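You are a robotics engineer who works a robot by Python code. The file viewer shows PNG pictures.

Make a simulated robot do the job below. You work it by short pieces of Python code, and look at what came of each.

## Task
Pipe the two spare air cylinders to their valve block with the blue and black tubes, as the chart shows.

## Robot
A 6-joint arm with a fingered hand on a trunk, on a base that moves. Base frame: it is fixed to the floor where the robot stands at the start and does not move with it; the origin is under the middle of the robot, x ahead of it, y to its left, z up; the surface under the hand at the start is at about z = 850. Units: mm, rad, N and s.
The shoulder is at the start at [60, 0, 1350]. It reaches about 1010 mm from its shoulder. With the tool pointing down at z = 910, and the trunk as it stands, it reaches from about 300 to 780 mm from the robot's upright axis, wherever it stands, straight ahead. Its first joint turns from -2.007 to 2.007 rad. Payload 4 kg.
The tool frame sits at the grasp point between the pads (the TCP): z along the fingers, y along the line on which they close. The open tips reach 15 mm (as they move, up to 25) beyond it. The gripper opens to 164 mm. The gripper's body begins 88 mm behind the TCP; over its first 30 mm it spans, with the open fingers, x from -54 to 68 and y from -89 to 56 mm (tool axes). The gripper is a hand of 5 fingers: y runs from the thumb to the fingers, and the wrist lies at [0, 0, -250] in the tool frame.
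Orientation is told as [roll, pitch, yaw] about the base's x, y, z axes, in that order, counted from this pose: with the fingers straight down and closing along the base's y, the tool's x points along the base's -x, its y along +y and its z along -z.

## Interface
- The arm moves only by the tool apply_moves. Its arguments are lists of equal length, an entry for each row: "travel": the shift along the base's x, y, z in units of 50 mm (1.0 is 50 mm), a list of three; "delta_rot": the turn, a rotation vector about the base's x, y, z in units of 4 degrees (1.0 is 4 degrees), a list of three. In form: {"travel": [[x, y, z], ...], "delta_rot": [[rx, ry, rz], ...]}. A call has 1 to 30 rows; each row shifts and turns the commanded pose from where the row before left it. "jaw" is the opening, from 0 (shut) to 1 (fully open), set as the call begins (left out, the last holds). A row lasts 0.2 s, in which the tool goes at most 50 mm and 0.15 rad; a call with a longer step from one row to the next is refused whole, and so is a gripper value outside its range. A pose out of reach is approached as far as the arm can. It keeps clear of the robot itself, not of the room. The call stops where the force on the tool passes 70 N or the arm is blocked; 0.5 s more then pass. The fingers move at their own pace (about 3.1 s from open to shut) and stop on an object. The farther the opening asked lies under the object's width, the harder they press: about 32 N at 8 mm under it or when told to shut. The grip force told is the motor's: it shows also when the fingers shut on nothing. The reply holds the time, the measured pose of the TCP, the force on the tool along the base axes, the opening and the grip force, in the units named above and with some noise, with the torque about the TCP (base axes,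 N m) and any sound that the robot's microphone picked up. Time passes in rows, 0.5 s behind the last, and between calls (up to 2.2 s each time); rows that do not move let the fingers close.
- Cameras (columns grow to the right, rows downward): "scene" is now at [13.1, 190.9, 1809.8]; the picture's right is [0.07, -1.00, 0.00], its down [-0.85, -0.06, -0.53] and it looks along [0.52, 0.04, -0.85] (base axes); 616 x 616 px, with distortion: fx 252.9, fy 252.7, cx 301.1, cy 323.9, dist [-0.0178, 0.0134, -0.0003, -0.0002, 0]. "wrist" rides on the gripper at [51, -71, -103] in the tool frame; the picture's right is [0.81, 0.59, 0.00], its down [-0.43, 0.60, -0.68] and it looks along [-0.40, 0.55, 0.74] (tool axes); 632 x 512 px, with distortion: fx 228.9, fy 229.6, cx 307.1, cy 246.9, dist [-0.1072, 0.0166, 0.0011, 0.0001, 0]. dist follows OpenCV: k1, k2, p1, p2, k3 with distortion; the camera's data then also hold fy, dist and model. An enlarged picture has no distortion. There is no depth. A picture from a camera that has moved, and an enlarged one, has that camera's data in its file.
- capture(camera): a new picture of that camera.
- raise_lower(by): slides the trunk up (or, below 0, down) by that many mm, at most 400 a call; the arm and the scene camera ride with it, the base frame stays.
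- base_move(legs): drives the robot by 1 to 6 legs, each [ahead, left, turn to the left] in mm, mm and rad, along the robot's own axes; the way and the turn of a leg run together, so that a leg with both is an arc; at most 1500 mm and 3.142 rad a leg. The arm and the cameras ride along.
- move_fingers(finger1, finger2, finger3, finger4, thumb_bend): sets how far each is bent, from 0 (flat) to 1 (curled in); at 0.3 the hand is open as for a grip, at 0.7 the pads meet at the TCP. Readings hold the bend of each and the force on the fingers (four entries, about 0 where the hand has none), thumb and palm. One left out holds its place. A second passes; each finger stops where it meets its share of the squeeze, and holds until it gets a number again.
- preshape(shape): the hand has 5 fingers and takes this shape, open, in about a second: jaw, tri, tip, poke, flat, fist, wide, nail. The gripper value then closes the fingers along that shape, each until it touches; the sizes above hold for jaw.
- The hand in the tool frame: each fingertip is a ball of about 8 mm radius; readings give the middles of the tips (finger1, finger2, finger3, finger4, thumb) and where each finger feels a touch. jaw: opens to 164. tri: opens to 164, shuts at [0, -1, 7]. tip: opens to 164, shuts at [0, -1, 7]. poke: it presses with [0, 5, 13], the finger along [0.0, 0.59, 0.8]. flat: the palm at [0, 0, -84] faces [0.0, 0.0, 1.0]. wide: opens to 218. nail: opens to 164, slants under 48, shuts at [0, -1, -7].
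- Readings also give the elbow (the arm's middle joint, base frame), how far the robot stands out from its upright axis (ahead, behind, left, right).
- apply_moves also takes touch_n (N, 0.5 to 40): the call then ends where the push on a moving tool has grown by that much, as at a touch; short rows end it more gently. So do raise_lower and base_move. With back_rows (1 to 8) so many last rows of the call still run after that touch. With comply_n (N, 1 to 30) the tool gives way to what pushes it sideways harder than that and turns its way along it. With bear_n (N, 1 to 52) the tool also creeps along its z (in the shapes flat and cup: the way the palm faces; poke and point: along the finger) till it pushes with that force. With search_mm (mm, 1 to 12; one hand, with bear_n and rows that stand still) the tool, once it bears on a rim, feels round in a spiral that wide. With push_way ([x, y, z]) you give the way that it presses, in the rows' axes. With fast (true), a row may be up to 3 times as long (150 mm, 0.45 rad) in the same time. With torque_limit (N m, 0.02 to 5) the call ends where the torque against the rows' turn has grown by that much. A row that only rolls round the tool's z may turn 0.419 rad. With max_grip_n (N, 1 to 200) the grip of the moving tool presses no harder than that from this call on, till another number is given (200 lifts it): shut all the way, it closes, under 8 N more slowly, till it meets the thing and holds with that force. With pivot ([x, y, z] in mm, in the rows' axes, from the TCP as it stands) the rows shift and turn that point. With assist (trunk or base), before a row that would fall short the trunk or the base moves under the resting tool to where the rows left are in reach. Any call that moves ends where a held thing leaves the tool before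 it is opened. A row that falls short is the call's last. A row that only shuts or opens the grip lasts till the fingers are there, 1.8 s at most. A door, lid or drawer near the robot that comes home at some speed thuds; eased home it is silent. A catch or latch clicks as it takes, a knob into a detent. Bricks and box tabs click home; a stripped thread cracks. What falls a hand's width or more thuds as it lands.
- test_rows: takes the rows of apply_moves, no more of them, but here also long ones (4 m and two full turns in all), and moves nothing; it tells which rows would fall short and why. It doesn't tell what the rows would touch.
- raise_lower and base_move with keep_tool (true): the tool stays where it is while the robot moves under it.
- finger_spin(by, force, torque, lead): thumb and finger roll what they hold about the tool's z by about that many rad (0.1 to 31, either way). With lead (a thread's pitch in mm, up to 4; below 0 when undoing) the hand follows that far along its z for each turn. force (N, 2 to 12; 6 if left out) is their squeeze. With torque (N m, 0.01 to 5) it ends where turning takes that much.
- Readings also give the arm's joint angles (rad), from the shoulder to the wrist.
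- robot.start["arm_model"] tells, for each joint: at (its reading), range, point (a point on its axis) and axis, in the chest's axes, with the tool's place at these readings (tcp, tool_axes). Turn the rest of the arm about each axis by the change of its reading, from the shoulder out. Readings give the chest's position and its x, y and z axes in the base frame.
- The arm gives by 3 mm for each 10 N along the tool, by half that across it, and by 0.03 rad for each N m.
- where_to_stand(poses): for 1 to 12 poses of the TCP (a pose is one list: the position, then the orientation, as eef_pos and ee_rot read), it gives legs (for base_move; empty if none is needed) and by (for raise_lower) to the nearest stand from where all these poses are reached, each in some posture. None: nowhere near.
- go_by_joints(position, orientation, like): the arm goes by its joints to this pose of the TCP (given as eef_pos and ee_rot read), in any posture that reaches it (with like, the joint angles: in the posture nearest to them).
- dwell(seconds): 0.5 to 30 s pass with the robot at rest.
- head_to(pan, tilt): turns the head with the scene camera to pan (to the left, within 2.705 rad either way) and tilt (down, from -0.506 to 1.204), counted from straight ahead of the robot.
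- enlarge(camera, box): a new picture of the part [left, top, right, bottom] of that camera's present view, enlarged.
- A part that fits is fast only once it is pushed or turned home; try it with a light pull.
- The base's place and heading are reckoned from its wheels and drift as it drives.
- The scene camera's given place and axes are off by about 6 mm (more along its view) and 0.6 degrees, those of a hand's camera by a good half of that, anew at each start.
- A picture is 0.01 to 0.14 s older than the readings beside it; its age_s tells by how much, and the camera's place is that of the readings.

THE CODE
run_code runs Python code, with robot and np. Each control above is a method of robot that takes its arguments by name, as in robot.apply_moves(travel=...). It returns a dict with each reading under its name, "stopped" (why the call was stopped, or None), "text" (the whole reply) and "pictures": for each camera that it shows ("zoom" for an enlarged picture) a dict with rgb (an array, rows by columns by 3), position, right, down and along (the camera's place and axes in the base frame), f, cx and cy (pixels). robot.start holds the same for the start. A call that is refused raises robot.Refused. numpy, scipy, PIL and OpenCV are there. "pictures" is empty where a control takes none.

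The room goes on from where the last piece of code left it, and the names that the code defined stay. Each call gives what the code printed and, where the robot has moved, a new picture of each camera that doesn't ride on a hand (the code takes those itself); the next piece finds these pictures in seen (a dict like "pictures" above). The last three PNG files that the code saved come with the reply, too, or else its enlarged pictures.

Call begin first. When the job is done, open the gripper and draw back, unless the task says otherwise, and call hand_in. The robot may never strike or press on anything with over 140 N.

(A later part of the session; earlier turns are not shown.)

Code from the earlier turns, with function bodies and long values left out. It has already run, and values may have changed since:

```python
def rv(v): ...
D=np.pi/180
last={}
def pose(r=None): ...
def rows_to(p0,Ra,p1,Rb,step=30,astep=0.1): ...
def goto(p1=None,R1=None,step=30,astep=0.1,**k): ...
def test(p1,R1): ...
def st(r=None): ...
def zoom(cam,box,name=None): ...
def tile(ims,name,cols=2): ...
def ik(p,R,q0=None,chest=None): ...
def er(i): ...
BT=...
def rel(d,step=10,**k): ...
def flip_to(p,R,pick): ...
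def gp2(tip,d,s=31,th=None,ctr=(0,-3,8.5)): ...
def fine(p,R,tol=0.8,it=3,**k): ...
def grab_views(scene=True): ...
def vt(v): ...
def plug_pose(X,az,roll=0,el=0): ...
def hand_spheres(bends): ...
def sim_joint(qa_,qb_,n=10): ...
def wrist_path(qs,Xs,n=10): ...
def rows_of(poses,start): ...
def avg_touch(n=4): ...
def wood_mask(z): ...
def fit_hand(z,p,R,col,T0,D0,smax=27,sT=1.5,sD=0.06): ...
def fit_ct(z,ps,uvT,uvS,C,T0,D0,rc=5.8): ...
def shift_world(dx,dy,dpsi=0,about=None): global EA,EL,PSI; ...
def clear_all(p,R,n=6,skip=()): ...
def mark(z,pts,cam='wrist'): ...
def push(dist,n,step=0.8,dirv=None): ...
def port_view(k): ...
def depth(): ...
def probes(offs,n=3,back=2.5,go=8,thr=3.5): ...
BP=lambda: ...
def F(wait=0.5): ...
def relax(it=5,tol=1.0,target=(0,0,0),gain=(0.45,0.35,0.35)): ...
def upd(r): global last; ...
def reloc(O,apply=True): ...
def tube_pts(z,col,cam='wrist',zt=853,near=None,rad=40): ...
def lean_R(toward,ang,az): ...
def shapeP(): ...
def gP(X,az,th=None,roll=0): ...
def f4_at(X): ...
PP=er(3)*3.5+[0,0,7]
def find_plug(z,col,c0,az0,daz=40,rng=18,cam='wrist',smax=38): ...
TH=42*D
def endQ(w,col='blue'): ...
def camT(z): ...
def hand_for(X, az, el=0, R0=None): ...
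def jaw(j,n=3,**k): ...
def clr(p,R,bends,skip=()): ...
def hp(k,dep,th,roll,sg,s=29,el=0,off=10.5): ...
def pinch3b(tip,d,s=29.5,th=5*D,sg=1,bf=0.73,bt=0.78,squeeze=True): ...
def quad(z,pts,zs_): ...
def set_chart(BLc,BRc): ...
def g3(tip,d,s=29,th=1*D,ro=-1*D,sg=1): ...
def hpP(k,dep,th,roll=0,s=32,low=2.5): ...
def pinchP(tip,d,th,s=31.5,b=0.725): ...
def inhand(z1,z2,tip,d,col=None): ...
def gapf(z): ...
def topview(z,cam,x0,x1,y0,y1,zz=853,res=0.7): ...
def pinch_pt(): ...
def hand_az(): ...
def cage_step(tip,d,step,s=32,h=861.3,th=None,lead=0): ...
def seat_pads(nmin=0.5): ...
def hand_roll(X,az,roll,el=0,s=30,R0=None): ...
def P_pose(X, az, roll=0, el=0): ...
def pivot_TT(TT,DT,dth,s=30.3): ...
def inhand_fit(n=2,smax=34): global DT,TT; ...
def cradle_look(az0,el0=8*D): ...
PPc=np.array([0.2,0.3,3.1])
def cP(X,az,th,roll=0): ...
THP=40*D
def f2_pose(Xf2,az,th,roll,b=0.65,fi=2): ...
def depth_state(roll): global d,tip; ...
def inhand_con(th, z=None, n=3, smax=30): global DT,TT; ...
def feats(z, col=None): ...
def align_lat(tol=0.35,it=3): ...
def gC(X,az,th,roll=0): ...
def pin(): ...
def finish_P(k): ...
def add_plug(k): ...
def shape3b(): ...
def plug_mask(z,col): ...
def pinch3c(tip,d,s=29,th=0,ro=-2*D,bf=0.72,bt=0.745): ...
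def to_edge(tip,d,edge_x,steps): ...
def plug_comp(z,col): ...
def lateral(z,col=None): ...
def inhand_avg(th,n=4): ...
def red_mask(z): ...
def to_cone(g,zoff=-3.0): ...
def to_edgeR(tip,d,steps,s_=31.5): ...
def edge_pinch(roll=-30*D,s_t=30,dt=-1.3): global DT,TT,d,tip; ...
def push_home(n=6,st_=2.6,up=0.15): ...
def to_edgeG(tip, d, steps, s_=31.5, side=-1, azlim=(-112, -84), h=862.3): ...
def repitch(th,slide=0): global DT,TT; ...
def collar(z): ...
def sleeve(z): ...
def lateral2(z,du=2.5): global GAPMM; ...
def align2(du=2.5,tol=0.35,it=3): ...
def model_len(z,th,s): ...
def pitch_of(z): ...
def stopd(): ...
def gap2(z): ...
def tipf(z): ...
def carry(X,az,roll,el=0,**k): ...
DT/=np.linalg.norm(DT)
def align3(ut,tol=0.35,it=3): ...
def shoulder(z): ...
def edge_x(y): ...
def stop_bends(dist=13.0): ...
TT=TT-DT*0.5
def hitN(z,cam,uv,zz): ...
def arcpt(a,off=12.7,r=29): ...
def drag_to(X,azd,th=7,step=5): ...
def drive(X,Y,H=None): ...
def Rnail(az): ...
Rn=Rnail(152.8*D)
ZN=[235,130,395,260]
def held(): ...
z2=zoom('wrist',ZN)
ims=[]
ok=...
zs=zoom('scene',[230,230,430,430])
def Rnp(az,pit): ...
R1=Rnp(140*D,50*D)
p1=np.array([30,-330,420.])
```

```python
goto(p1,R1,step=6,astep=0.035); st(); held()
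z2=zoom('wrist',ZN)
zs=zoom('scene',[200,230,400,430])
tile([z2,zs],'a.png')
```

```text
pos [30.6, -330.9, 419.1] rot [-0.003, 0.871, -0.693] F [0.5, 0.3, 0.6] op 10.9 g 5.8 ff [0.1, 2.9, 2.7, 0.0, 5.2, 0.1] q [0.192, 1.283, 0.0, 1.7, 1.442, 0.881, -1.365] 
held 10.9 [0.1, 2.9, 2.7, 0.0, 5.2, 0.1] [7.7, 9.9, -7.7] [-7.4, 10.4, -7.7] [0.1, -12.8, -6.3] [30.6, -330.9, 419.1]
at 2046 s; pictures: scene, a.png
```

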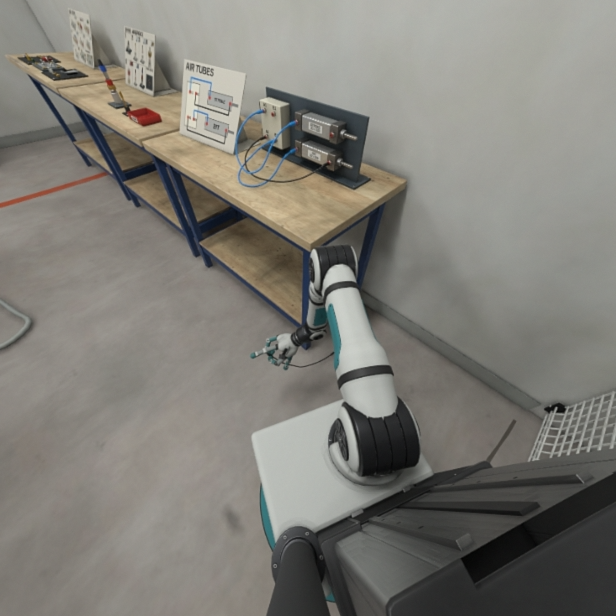

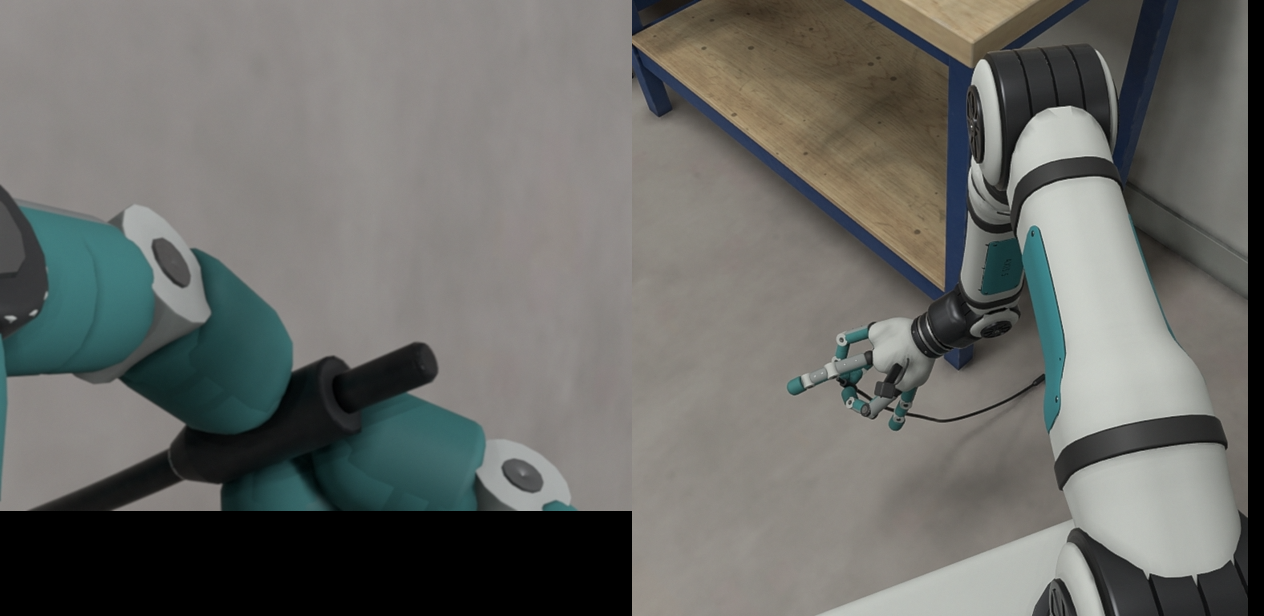

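```python
ims=[]
upd(robot.raise_lower(by=120,touch_n=8)); ok=held(); ims.append(zoom('wrist',ZN))
p2=np.array([0,-290,620.]); R2=Rnp(130*D,70*D); t=test(p2,R2); print(t)
if ok and t.startswith('every'):
    goto(p2,R2,step=5,astep=0.03); st(); ok=held(); ims.append(zoom('wrist',ZN))
zs=zoom('scene',[180,210,400,430])
tile(ims+[zs],'a.png')
```

```text
held 10.9 [0.0, 3.1, 2.7, 0.0, 4.8, 0.0] [7.6, 10.6, -6.9] [-7.0, 10.4, -8.4] [0.2, -13.2, -8.6] [31.4, -329.8, 538.0] 
every row is in reach
fingertips at the last pose, as now bent (base frame): [[-45.0, -283.0, 703.0], [10.0, -287.0, 631.0], [14.0, -292.0, 617.0], [-4.0, -335.0, 529.0], [-6.0, -305.0, 623.0]]
pos [-2.2, -290.7, 620.8] rot [0.001, 1.22, -0.875] F [0.2, 0.2, -0.8] op 10.9 g 5.5 ff [0.1, 3.0, 3.0, 0.0, 5.4, 0.1] q [0.168, 1.257, 0.0, 1.806, 1.758, 1.208, -1.492] 
held 10.9 [0.1, 3.0, 3.0, 0.0, 5.4, 0.1] [7.9, 10.5, -7.6] [-8.1, 9.6, -7.4] [0.2, -13.2, -8.6] [-2.2, -290.7, 620.8]
at 2061 s; pictures: scene, a.png
```

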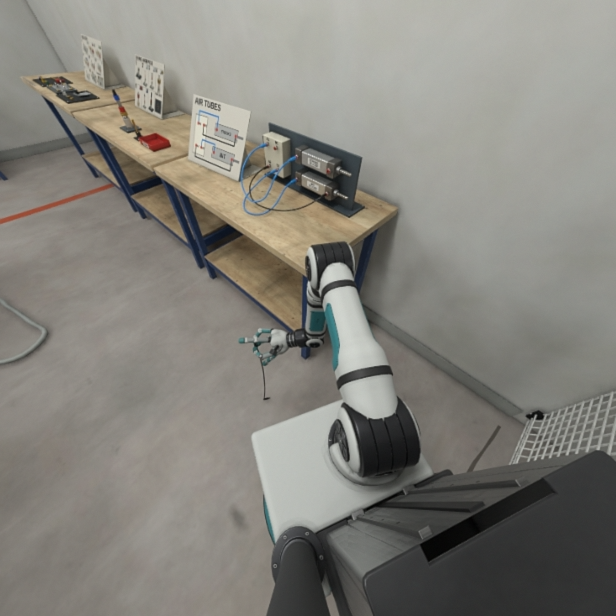

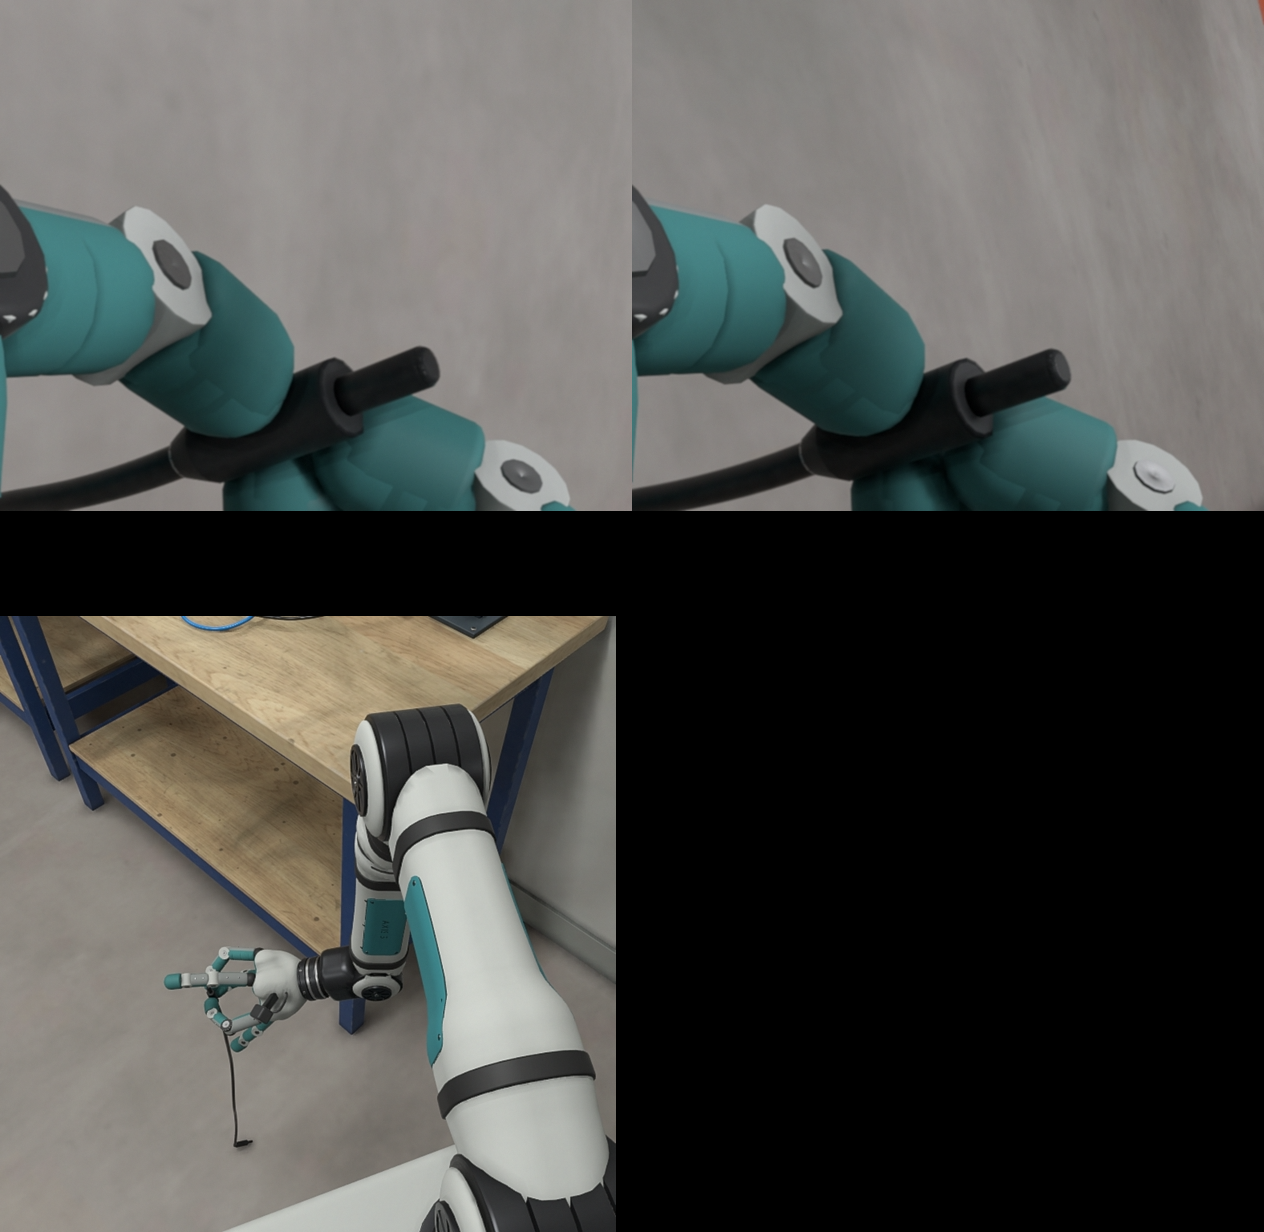

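```python
ims=[]
upd(robot.raise_lower(by=200,touch_n=8)); ok=held()
if ok: upd(robot.raise_lower(by=200,touch_n=8)); ok=held()
ims.append(zoom('wrist',ZN)); st(); print(last['elbow'],last['chest position'],last['trunk travel left (down, up)'])
upd(robot.head_to(pan=0.0,tilt=0.9))
zs=zoom('scene',[200,150,500,450])
tile(ims+[zs],'a.png')
```

```text
held 10.6 [0.1, 3.3, 2.5, 0.1, 4.8, 0.0] [7.1, 11.1, -7.9] [-7.5, 10.7, -8.4] [0.2, -13.2, -8.6] [-0.9, -290.3, 821.5] 
held 11.2 [0.1, 2.9, 2.5, 0.0, 4.7, 0.0] [8.4, 11.1, -7.5] [-8.3, 9.9, -8.0] [0.2, -13.2, -8.6] [-1.9, -289.7, 1020.5] 
pos [-1.9, -289.7, 1020.5] rot [0.005, 1.222, -0.874] F [0.0, -0.1, -0.2] op 11.2 g 5.9 ff [0.1, 2.9, 2.5, 0.0, 4.7, 0.0] q [0.166, 1.255, 0.0, 1.808, 1.758, 1.208, -1.491] 
[104.6, -527.6, 1506.2] [-136.1, -852.3, 1433.1] [-962.0, 28.0]
at 2089 s; pictures: scene, a.png
```

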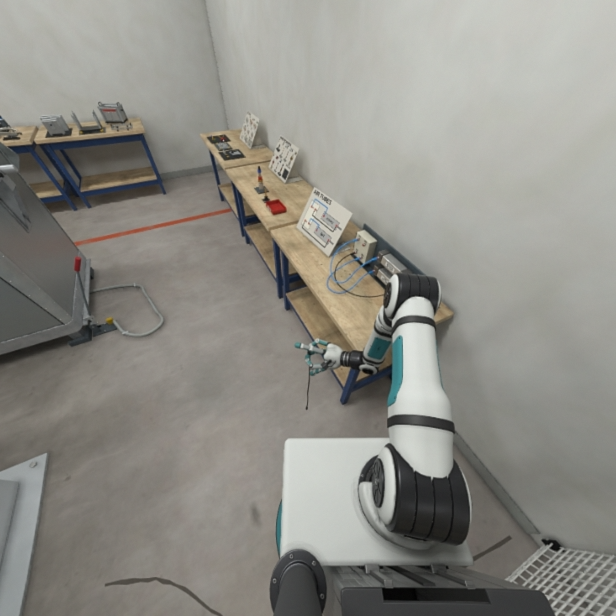

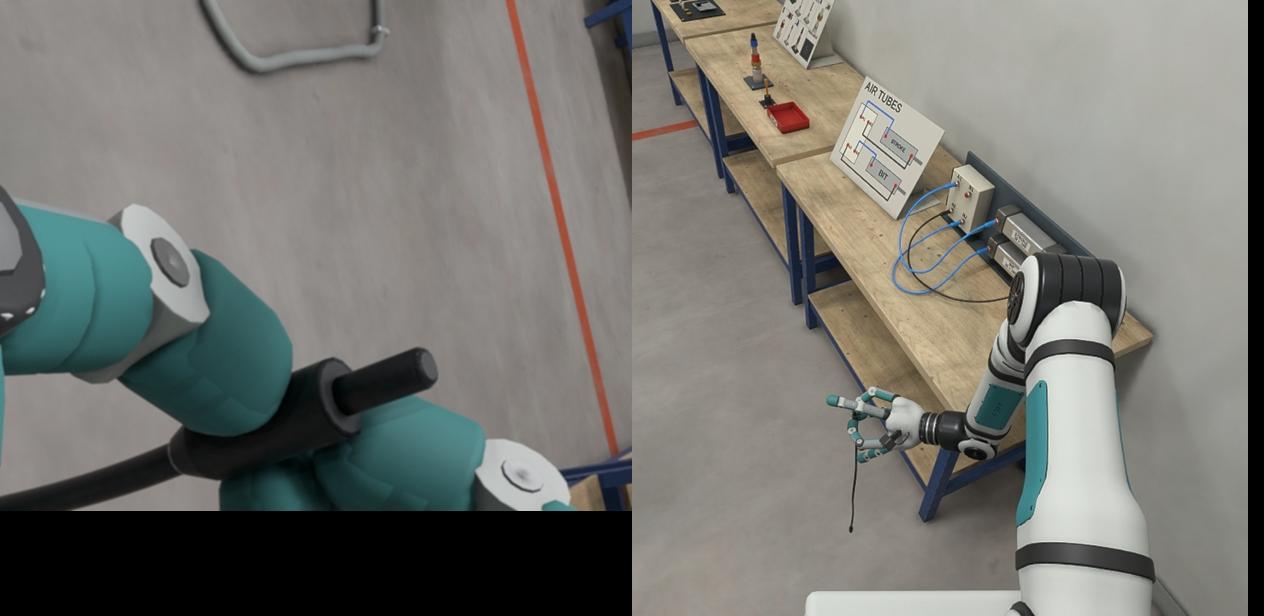

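```python
def drive_s(X,Y,dH=0,**k):
    x,y,h=last['robot x, y, heading']; dv=rv([0,0,-h])@np.array([X-x,Y-y,0])
    upd(robot.base_move(legs=[[float(dv[0]),float(dv[1]),dH]],**k)); print(last['stopped'],last['robot x, y, heading'])
drive_s(-125,-500,touch_n=10); ok=held()
if ok: drive_s(-110,-50,touch_n=10); ok=held()
ims=[zoom('wrist',ZN)]
upd(robot.head_to(pan=-0.6,tilt=0.95))
s=robot.capture(camera='scene')['pictures']['scene']
tile(ims+[s],'a.png')
```

```text
None [-126.7, -492.1, 1.074]
held 11.5 [0.0, 3.3, 2.3, 0.0, 5.0, 0.1] [8.4, 11.1, -7.5] [-6.4, 10.8, -7.7] [0.2, -13.2, -8.6] [6.4, 71.8, 1020.8] 
None [-116.0, -45.9, 1.078]
held 10.6 [0.0, 3.0, 2.6, 0.0, 5.0, 0.1] [8.4, 11.1, -7.5] [-7.2, 11.1, -8.1] [0.2, -13.2, -8.6] [19.7, 521.7, 1021.1]
at 2108 s; pictures: scene, a.png
```

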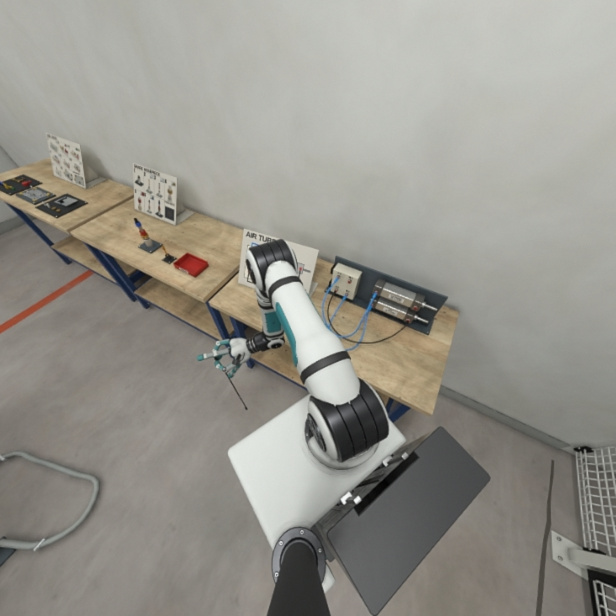

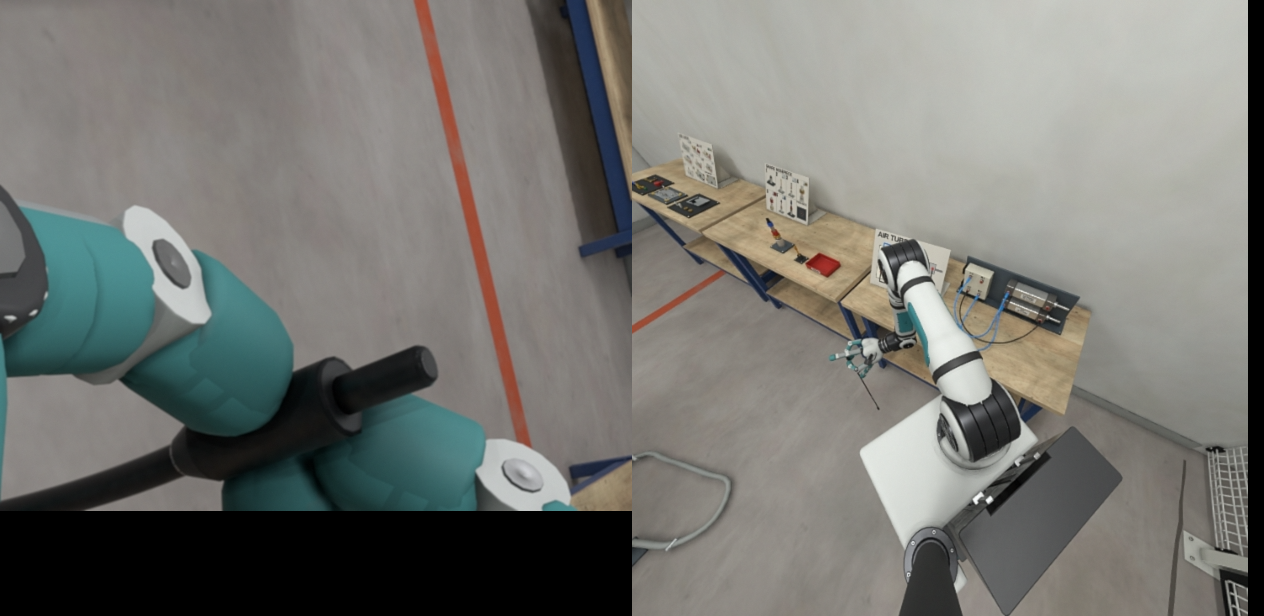

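```python
x,y,h=last['robot x, y, heading']
a=h+18*D
p3=np.array([x+580*np.cos(a),y+580*np.sin(a),1660.]); R3=Rnp(h+62*D,72*D)
print(p3,test(p3,R3))
p0,R0=pose(); q=np.array(last['joint angles'])
T,W=rows_to(p0,R0,p3,R3,80,0.3); p=p0.copy(); R=R0.copy()
for t,w_ in zip(T,W):
    p=p+np.array(t)*50; R=rv(np.array(w_)*4*D)@R; q,e=ik(p,R,q); print(p,q,e)
```

```text
[ -12.9  524.8 1660. ] every row is in reach
fingertips at the last pose, as now bent (base frame): [[-55.0, 535.0, 1743.0], [-1.0, 526.0, 1670.0], [1.0, 523.0, 1655.0], [-23.0, 483.0, 1567.0], [-20.0, 510.0, 1662.0]]
[  15.8  521.7 1101. ] [ 0.2  1.   0.   2.   1.8  1.2 -1.4] 0.0
[  11.7  522.2 1180.8] [ 0.1  0.8  0.   2.1  1.8  1.2 -1.3] 0.0
[   7.6  522.6 1260.7] [ 0.1  0.6  0.   2.2  1.7  1.2 -1.2] 0.0
[   3.5  523.  1340.5] [ 0.1  0.4  0.   2.2  1.7  1.1 -1. ] 0.0
[  -0.6  523.5 1420.4] [ 0.1  0.2  0.   2.2  1.6  1.1 -0.8] 0.0
[  -4.7  523.9 1500.3] [ 0.1 -0.   0.   2.2  1.5  1.1 -0.6] 0.0
[  -8.8  524.3 1580.1] [ 0.1 -0.1  0.   2.1  1.4  1.1 -0.3] 0.0
[ -12.9  524.8 1660. ] [ 0.1 -0.2  0.   2.   1.3  1.1 -0.1] 0.0
at 2108 s; pictures: scene
```

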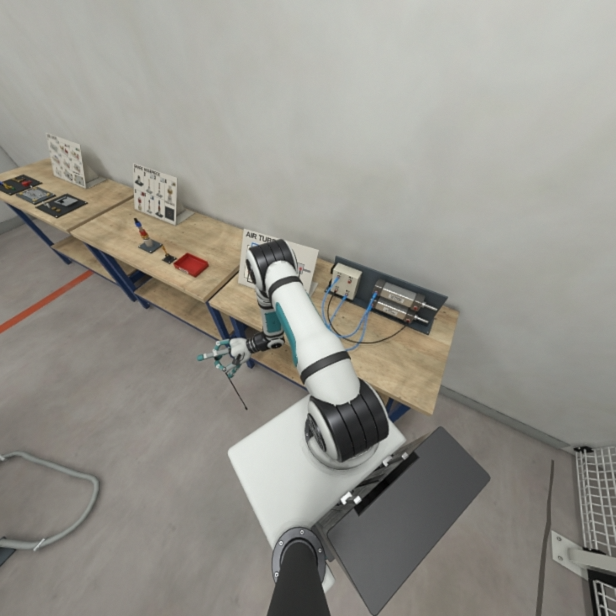

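```python
upd(robot.head_to(pan=-0.5,tilt=-0.2)); s=robot.capture(camera='scene')['pictures']['scene']
upd(robot.head_to(pan=-0.3,tilt=0.8))
tile([s],'a.png',1)
```

```text
at 2112 s; pictures: scene, a.png
```

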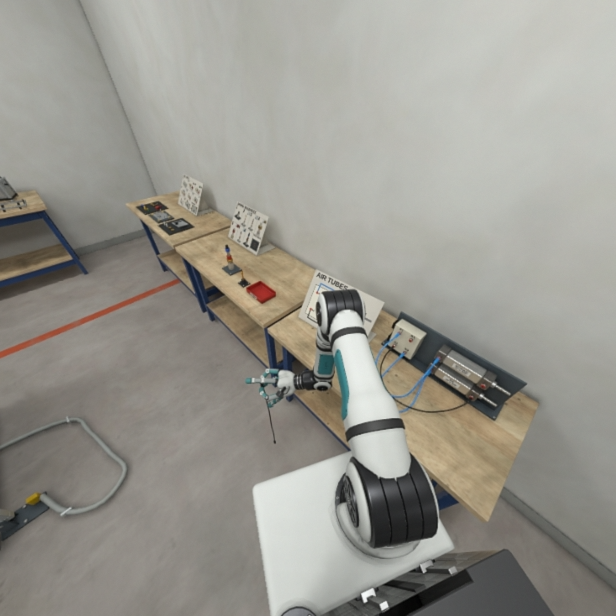

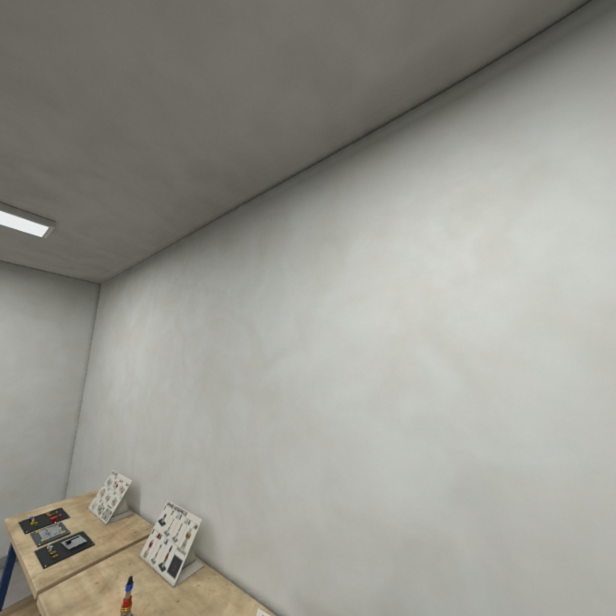

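```python
goto(p3,R3,step=14,astep=0.03); ok=held(); ims=[zoom('wrist',ZN)]
if ok:
    upd(robot.dwell(seconds=2))
    x,y,h=last['robot x, y, heading']
    upd(robot.base_move(legs=[[0,0,float(-h)]],touch_n=10)); print(last['stopped'],last['robot x, y, heading']); ok=held(); ims.append(zoom('wrist',ZN))
upd(robot.head_to(pan=0.0,tilt=1.0))
s=robot.capture(camera='scene')['pictures']['scene']
st()
tile(ims+[s],'a.png')
```

```text
>> ['out of reach, approached as far as the arm can: row 9 (row 9: joint 5 at its end (1 is at the shoulder); short by 6.0 mm and 0.017 rad)']
held 9.5 [0.1, 4.5, 0.0, 0.1, 4.0, 0.1] [7.1, 11.7, -8.0] [-6.6, 6.6, -9.4] [-0.4, -11.8, -8.1] [-8.5, 523.5, 1543.9] 
None [-117.6, -41.3, 0.004]
held 8.6 [0.0, 2.6, 0.0, 0.0, 1.9, 0.0] [7.1, 11.7, -8.0] [-6.9, 8.5, -9.3] [-0.4, -11.8, -8.1] [436.0, 130.6, 1545.6] 
pos [436.1, 130.7, 1545.6] rot [0.098, 0.23, -1.295] F [0.3, -1.0, -1.0] op 8.6 g 2.9 ff [0.1, 2.6, 0.1, 0.0, 1.9, 0.0] q [-0.229, 0.136, 0.0, 1.506, 0.236, 1.41, -0.063]
at 2134 s; pictures: scene, a.png
```

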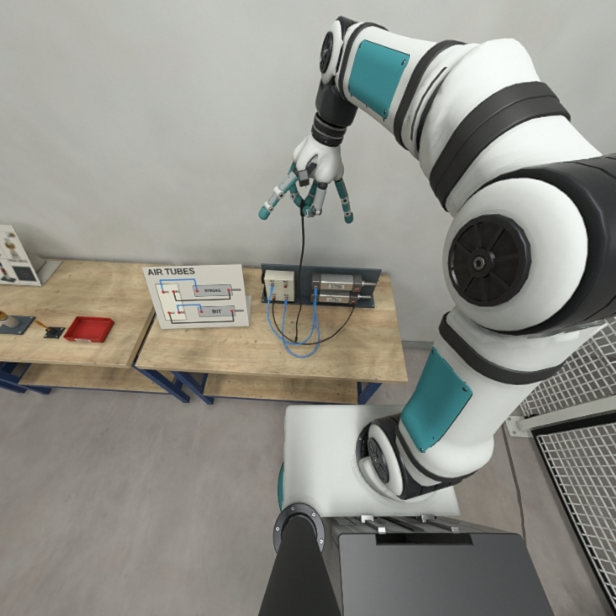

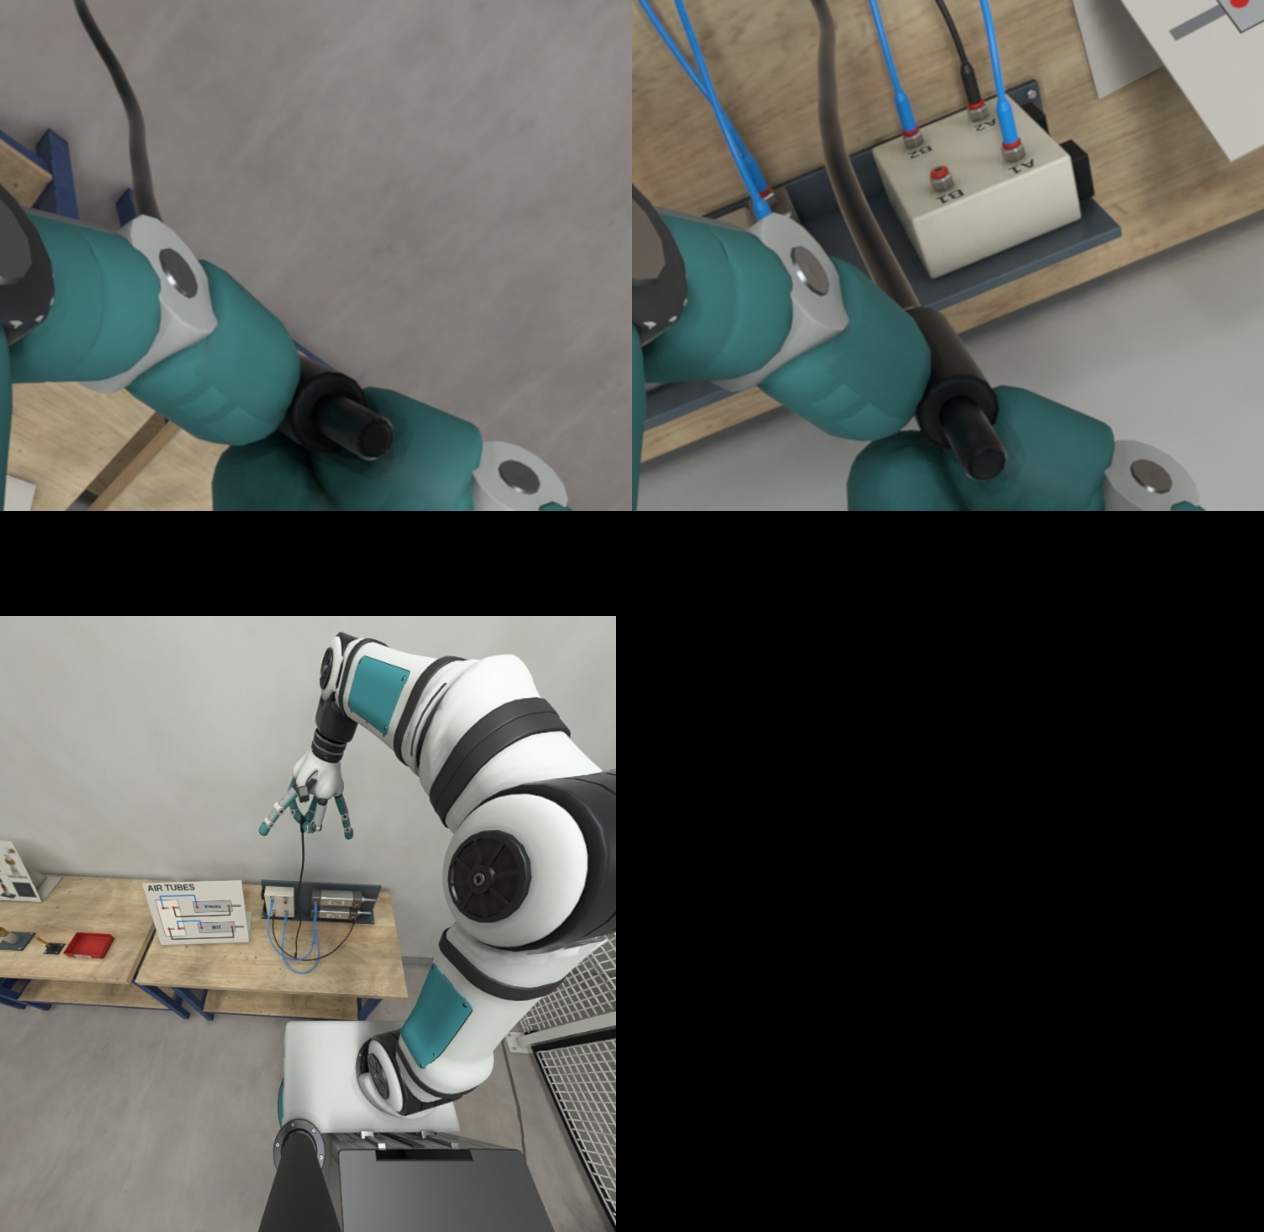

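```python
print(R0)
R0=np.diag([-1.,1,-1])
print(pose())
def held():
    f=last['finger forces']; print('held',last['opening'],f,last['eef_pos'],last['stopped'] or '')
    return last['opening']>6.5 and f[4]>0.8
ims=[]
rel([0,20,-90],step=8); ok=held()
if ok: rel([0,160,-110],step=10); ok=held()
ims.append(zoom('wrist',ZN))
zs=zoom('scene',[150,180,420,450])
tile(ims+[zs],'a.png')
```

```text
[[-0.2  0.8 -0.6]
 [ 0.3  0.6  0.7]
 [ 0.9  0.  -0.3]]
(array([ 436.1,  130.7, 1545.6]), array([[-0.3,  1. ,  0. ],
       [ 0.9,  0.2,  0.2],
       [ 0.2,  0.1, -1. ]]))
held 8.6 [0.0, 2.6, 0.0, 0.0, 1.9, 0.0] [435.8, 150.4, 1453.9] 
held 8.2 [0.0, 2.5, 0.0, 0.1, 1.6, 0.0] [436.1, 311.4, 1345.5]
at 2144 s; pictures: scene, a.png
```

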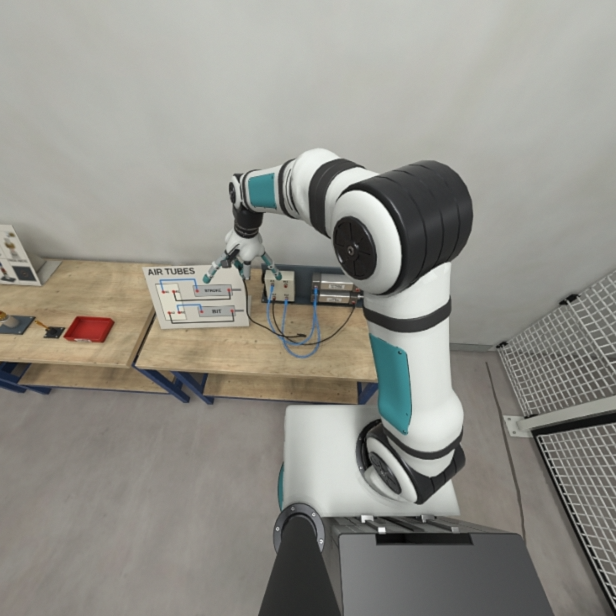

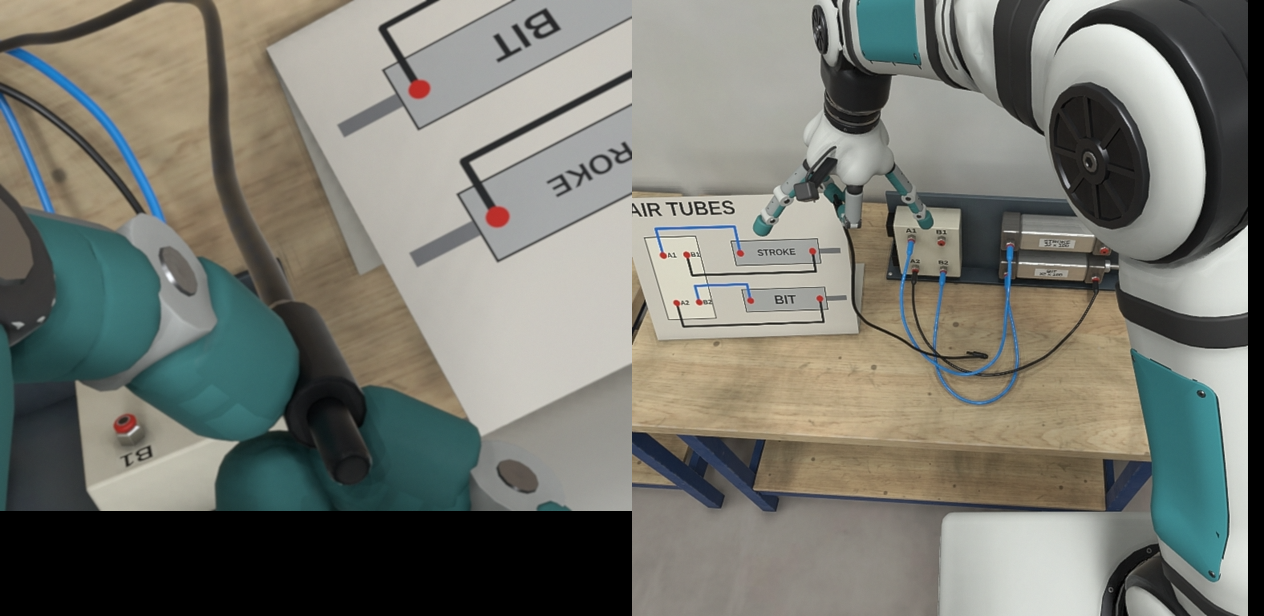

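```python
ims=[]
upd(robot.raise_lower(by=-100,touch_n=8)); ok=held()
if ok: rel([-10,110,0],step=10); ok=held()
if ok: upd(robot.raise_lower(by=-120,touch_n=8)); ok=held()
if ok: rel([-10,70,0],step=10); ok=held()
st()
ims.append(zoom('wrist',ZN))
zs=zoom('scene',[110,190,380,460])
tile(ims+[zs],'a.png')
```

```text
held 7.3 [0.1, 0.0, 0.0, 0.1, 0.0, 0.0] [437.0, 309.8, 1245.4] 
pos [437.0, 309.8, 1245.4] rot [0.1, 0.23, -1.295] F [0.0, -0.2, -0.6] op 7.3 g 3.4 ff [0.1, 0.0, 0.0, 0.1, 0.0, 0.0] q [-0.545, 0.433, 0.0, 1.614, 0.237, 0.944, 0.155]
at 2153 s; pictures: scene, a.png
```

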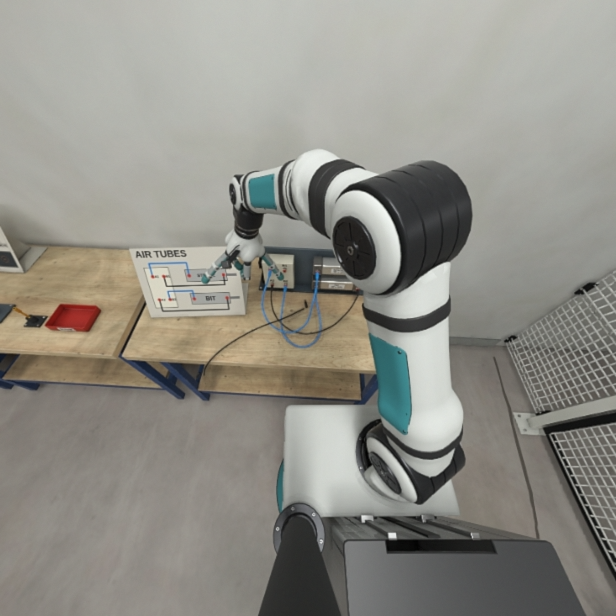

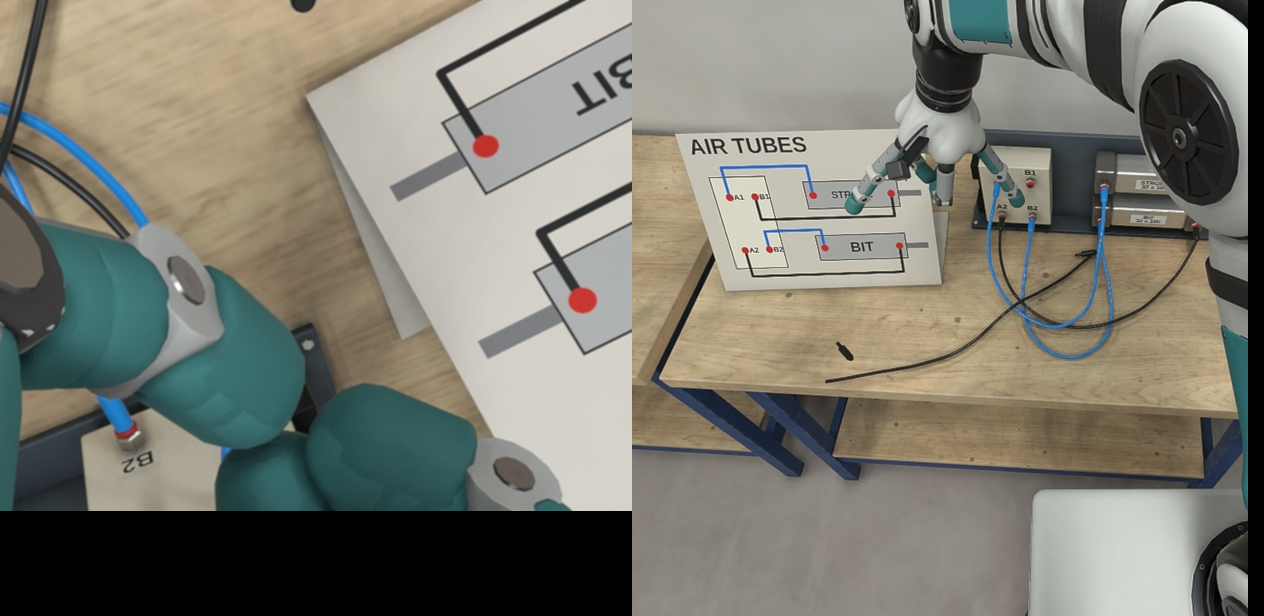

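```python
print(last['text'][-600:])
s=robot.capture(camera='scene')['pictures']['scene']
zs=zoom('scene',[160,280,340,460])
z2=zoom('scene',[170,340,240,410])
tile([s,zs,z2],'a.png')
```

```text
r_force: 3.4
shape: nail
bend: [0.17, 0.74, 0.74, 0.16, 0.63]
finger forces: [0.1, 0.0, 0.0, 0.1, 0.0, 0.0]
fingertips: [[101.3, -32.8, -1.8], [7.3, 8.5, -7.6], [-6.9, 8.5, -9.3], [-101.3, -33.3, -0.9], [-0.3, -10.1, -7.9]]
joint angles: [-0.545, 0.433, 0.0, 1.614, 0.237, 0.944, 0.155]
elbow: [101.9, 50.3, 1639.6]
trunk travel left (down, up): [-862.0, 128.0]
robot x, y, heading: [-117.6, -41.3, 0.004]
stands out: [615.0, 347.0, 455.0, 316.0]
chest position: [-112.4, -41.5, 1335.3]
chest axes: [[1.0, -0.0002, -0.0014], [0.0002, 1.0, -0.0019], [0.0014, 0.0019, 1.0]]
head pan, tilt: [0.0, 1.002]
at 2156 s; pictures: a.png
```

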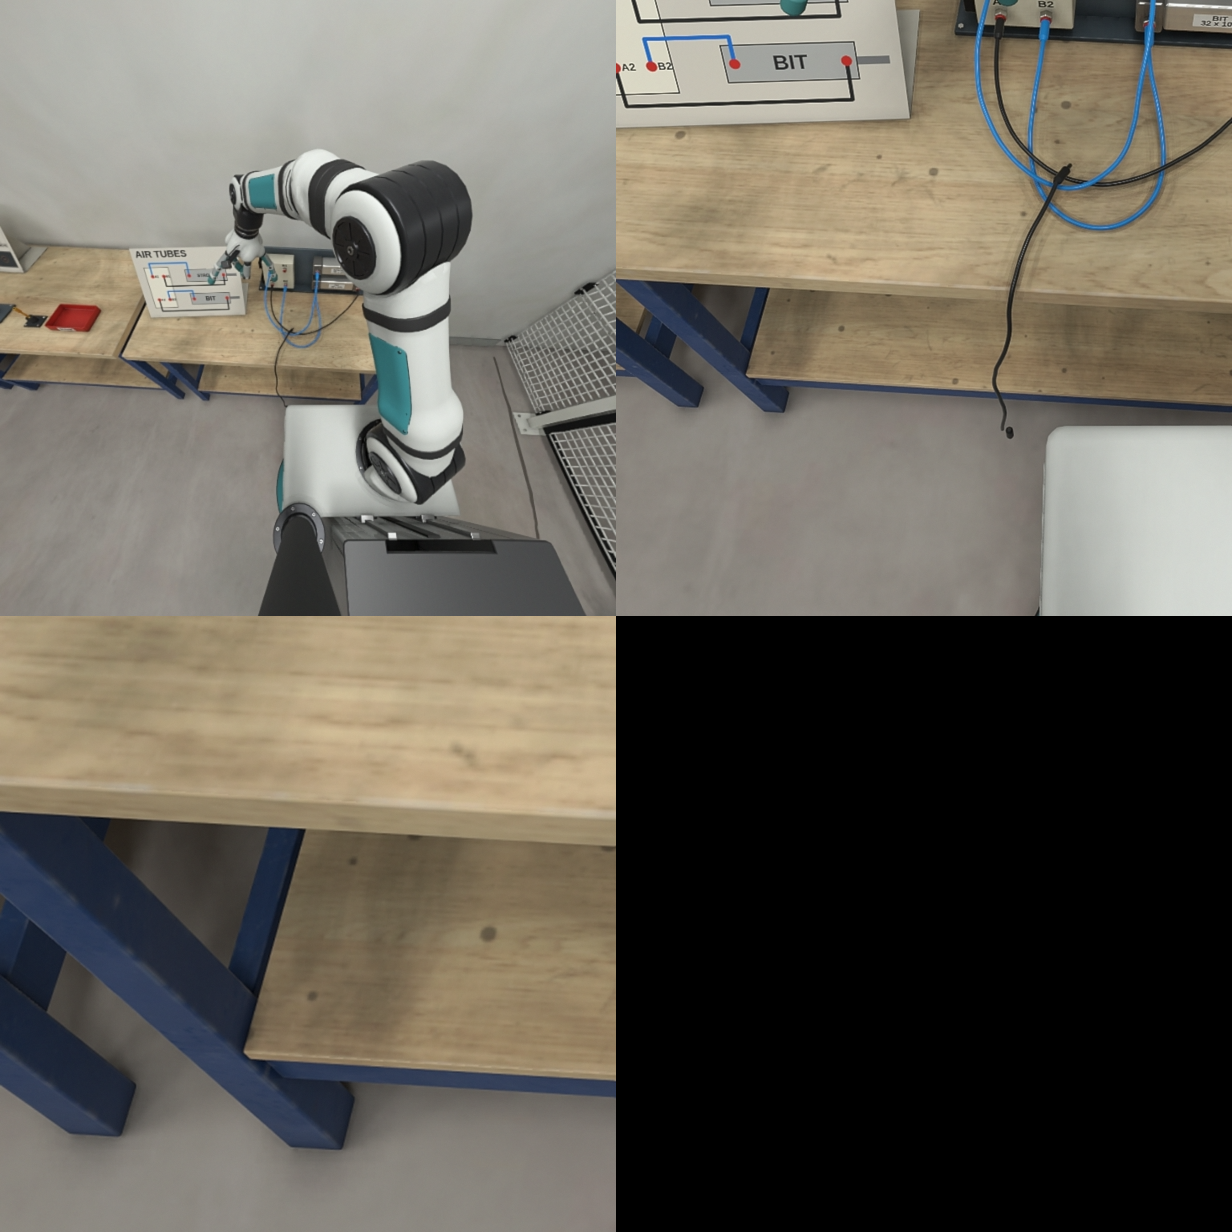

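```python
zs=zoom('scene',[200,290,360,450])
r=upd(robot.dwell(seconds=0.5)); print(r['text'][:400])
z2=zoom('scene',[200,290,360,450])
tile([zs,z2],'a.png')
```

```text
clock: 2159.1
eef_pos: [437.0, 309.9, 1245.3]
ee_rot: [0.1, 0.23, -1.295]
contact_force: [-0.5, 0.2, 0.3]
mean force: [0.27, -0.08, 0.32]
wrist_torque: [0.0, 0.02, 0.0]
opening: 0.1
finger_force: 6.1
shape: nail
bend: [0.27, 0.74, 0.75, 0.27, 0.89]
finger forces: [0.0, 0.0, 0.1, 0.0, 0.0, 0.0]
fingertips: [[88.5, -29.4, 4.8], [6.1, 6.5, -6.4], [-5.5, 5.4, -6.7], [-88.6, -29.9, 4.6], [-0.1, -5.3, -
at 2159 s; pictures: scene, a.png
```

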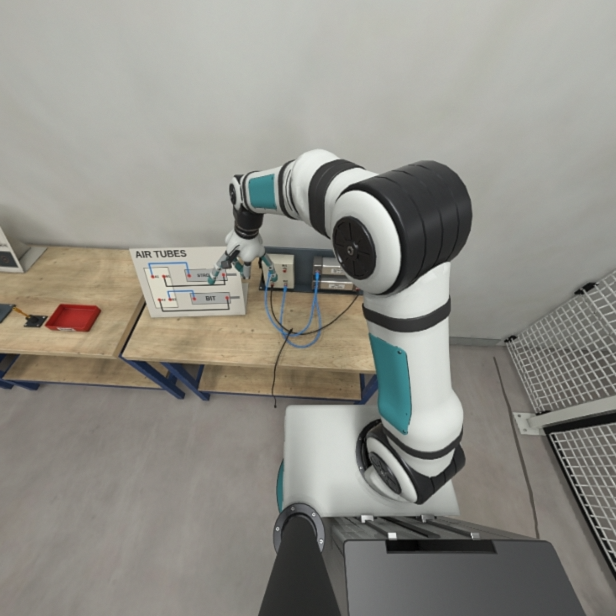

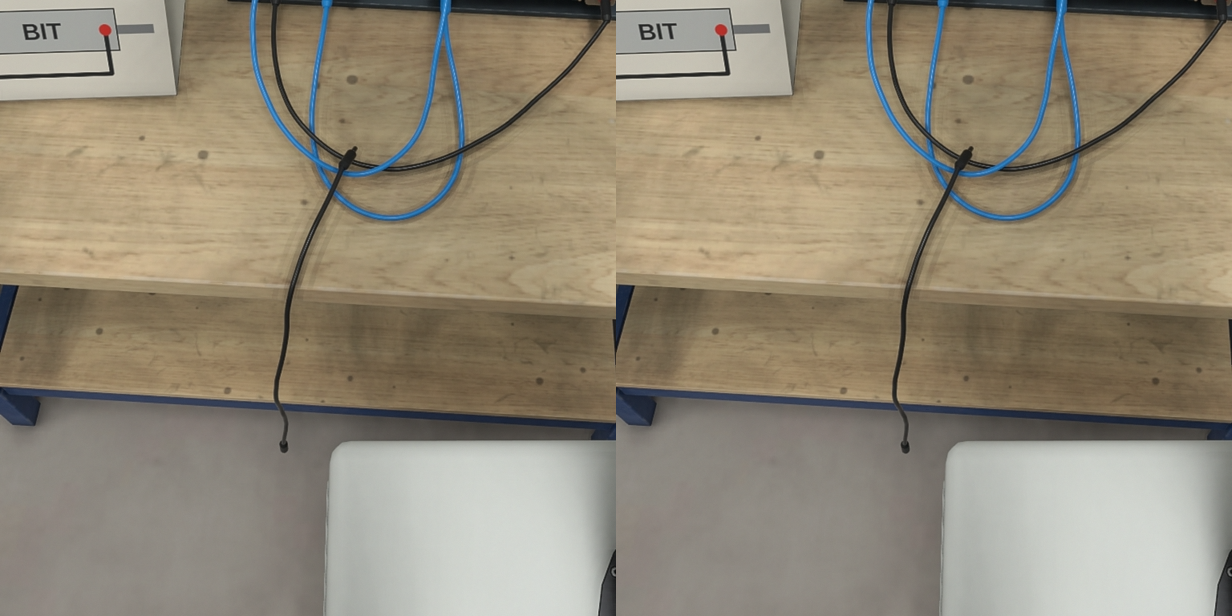

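```python
import types
G=globals(); used=set()
def names(co):
    s_=set(co.co_names)
    for c_ in co.co_consts:
        if isinstance(c_,types.CodeType): s_|=names(c_)
    return s_
for k_,v_ in list(G.items()):
    if isinstance(v_,types.FunctionType) and v_.__globals__ is G: used|=names(v_.__code__)
print(sorted(k_ for k_ in used if k_ in G and not callable(G[k_]) and not isinstance(G[k_],types.ModuleType)))
```

```text
['AM', 'AX', 'AZ', 'BOX', 'BT', 'C', 'CAL', 'CAMF', 'CAM_P', 'CAM_R', 'COL', 'D', 'DT', 'EA', 'EL', 'F4', 'FI', 'G2', 'GAPMM', 'KEY', 'KNOWN', 'MID', 'OBS', 'P0', 'PORTS', 'PP', 'PPc', 'PSI', 'PT', 'R0', 'R1', 'R3', 'RG', 'T', 'TH', 'THP', 'TT', 'ZB', 'ZD', 'ZG', 'ZH', 'ZP', 'ZT', '_fc', 'c_', 'd', 'idx', 'ims', 'last', 'qa', 'r_', 'robot', 'tip', 'x']
at 2159 s; pictures: none, as the robot has not moved
```

```python
import dis
def gl(co):
    s_={i.argval for i in dis.get_instructions(co) if i.opname=='LOAD_GLOBAL'}
    for cc in co.co_consts:
        if isinstance(cc,types.CodeType): s_|=gl(cc)
    return s_
use_={}
for k_,v_ in list(G.items()):
    if isinstance(v_,types.FunctionType) and v_.__globals__ is G:
        for n_ in gl(v_.__code__):
            if n_ in G and not callable(G[n_]) and not isinstance(G[n_],types.ModuleType): use_.setdefault(n_,[]).append(k_)
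for n_ in sorted(use_): print(n_,use_[n_][:6])
print(PP,PPc,TH/D,THP/D,TT,DT,er(3),BT)
```

```text
AM ['fk']
AX ['fk']
AZ ['er']
BOX ['setenv', 'clear', 'overlay', '_setenv', 'shift_world', 'clear_all']
BT ['fchain', 'f2_pose', 'stop_bends']
C ['arcpt']
CAL ['corr', 'bundle']
CAMF ['hand_spheres', '_hs']
CAM_P ['inhand_fit', 'inhand_con', '_ic', 'model_len']
CAM_R ['inhand_fit', 'inhand_con', '_ic', 'model_len']
COL ['gap', 'inhand', 'cage_step', 'lateral', 'inhand_fit', 'cradle_look']
D ['rows_to', 'setenv', '_setenv', 'sil_pts', 'fit_plug', 'to_tool']
DT ['plug_pose', 'look', 'sim_joint', 'hand_for', 'hand_roll', 'P_pose']
EA ['_setenv', 'port_pose', 'shift_world', 'port_view', 'push', 'depth']
EL ['_setenv', 'shift_world', 'port_view', 'push', 'probes', 'BP']
F4 ['f4_at']
FI ['fpt']
G2 ['carry']
GAPMM ['lateral', 'lateral2']
KEY ['push', 'depth', 'pin', 'to_cone', 'push_home']
KNOWN ['upd', 'f']
MID ['repitch']
OBS ['survey']
P0 ['survey', 'bundle', '_setenv', 'port_pose', 'shift_world', 'port_view']
PORTS ['_setenv']
PP ['gP', 'hpP']
PPc ['cP']
PSI ['_setenv', 'port_pose', 'shift_world', 'hp', 'hpP', 'to_cone']
PT ['fk']
R0 ['Rof', 'rpyof']
R1 ['f4_at']
R3 ['pinch3', 'gp', 'gp2', 'lean_R', 'hp', 'pinch3b']
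RG ['ik']
TH ['pinch', 'port_pose', 'inhand_guess', 'to_tool', 'hover', 'gp']
THP ['cage_step', 'to_edge', 'to_edgeR', 'to_edgeG']
TT ['plug_pose', 'look', 'grab_views', 'sim_joint', 'wrist_path', 'port_view']
ZB ['cage_step', 'to_edge', 'to_edgeR', 'to_edgeG']
ZD ['drag_to']
ZG ['grab_views', 'pinch3c']
ZH ['look', 'pinchP', 'inhand_fit', 'depth_state', 'inhand_con', 'align_lat']
ZP ['port_view', 'probes']
ZT ['setenv', '_setenv', 'fit_plug', 'pinch', 'hover', 'pinch3']
_fc ['fchain']
d ['depth_state', 'edge_pinch']
idx ['ik', 'iks', 'jpath', 'flip_to']
ims ['carry', 'drag_to']
last ['pose', 'st', 'fk', 'ik', 'survey', 'clear']
qa ['fk']
robot ['wpic', 'still', 'goto', 'test', 'zoom', 'fing']
tip ['depth_state']
[-2.1  2.8  7. ] [0.2 0.3 3.1] 42.0 40.0 [ 16.7 -21.   25.4] [ 0.5 -0.7  0.6] [-0.6  0.8  0. ] [[  0.  118.  -10. ]
 [  0.1 114.5  -7. ]
 [  0.3  89.5   6.7]
 [  0.5  49.2   7. ]
 [  0.7   8.    7. ]
 [  0.8  -9.   -8.6]
 [  0.9 -17.7 -27.3]
 [  1.  -21.  -47. ]]
at 2159 s; pictures: none, as the robot has not moved
```

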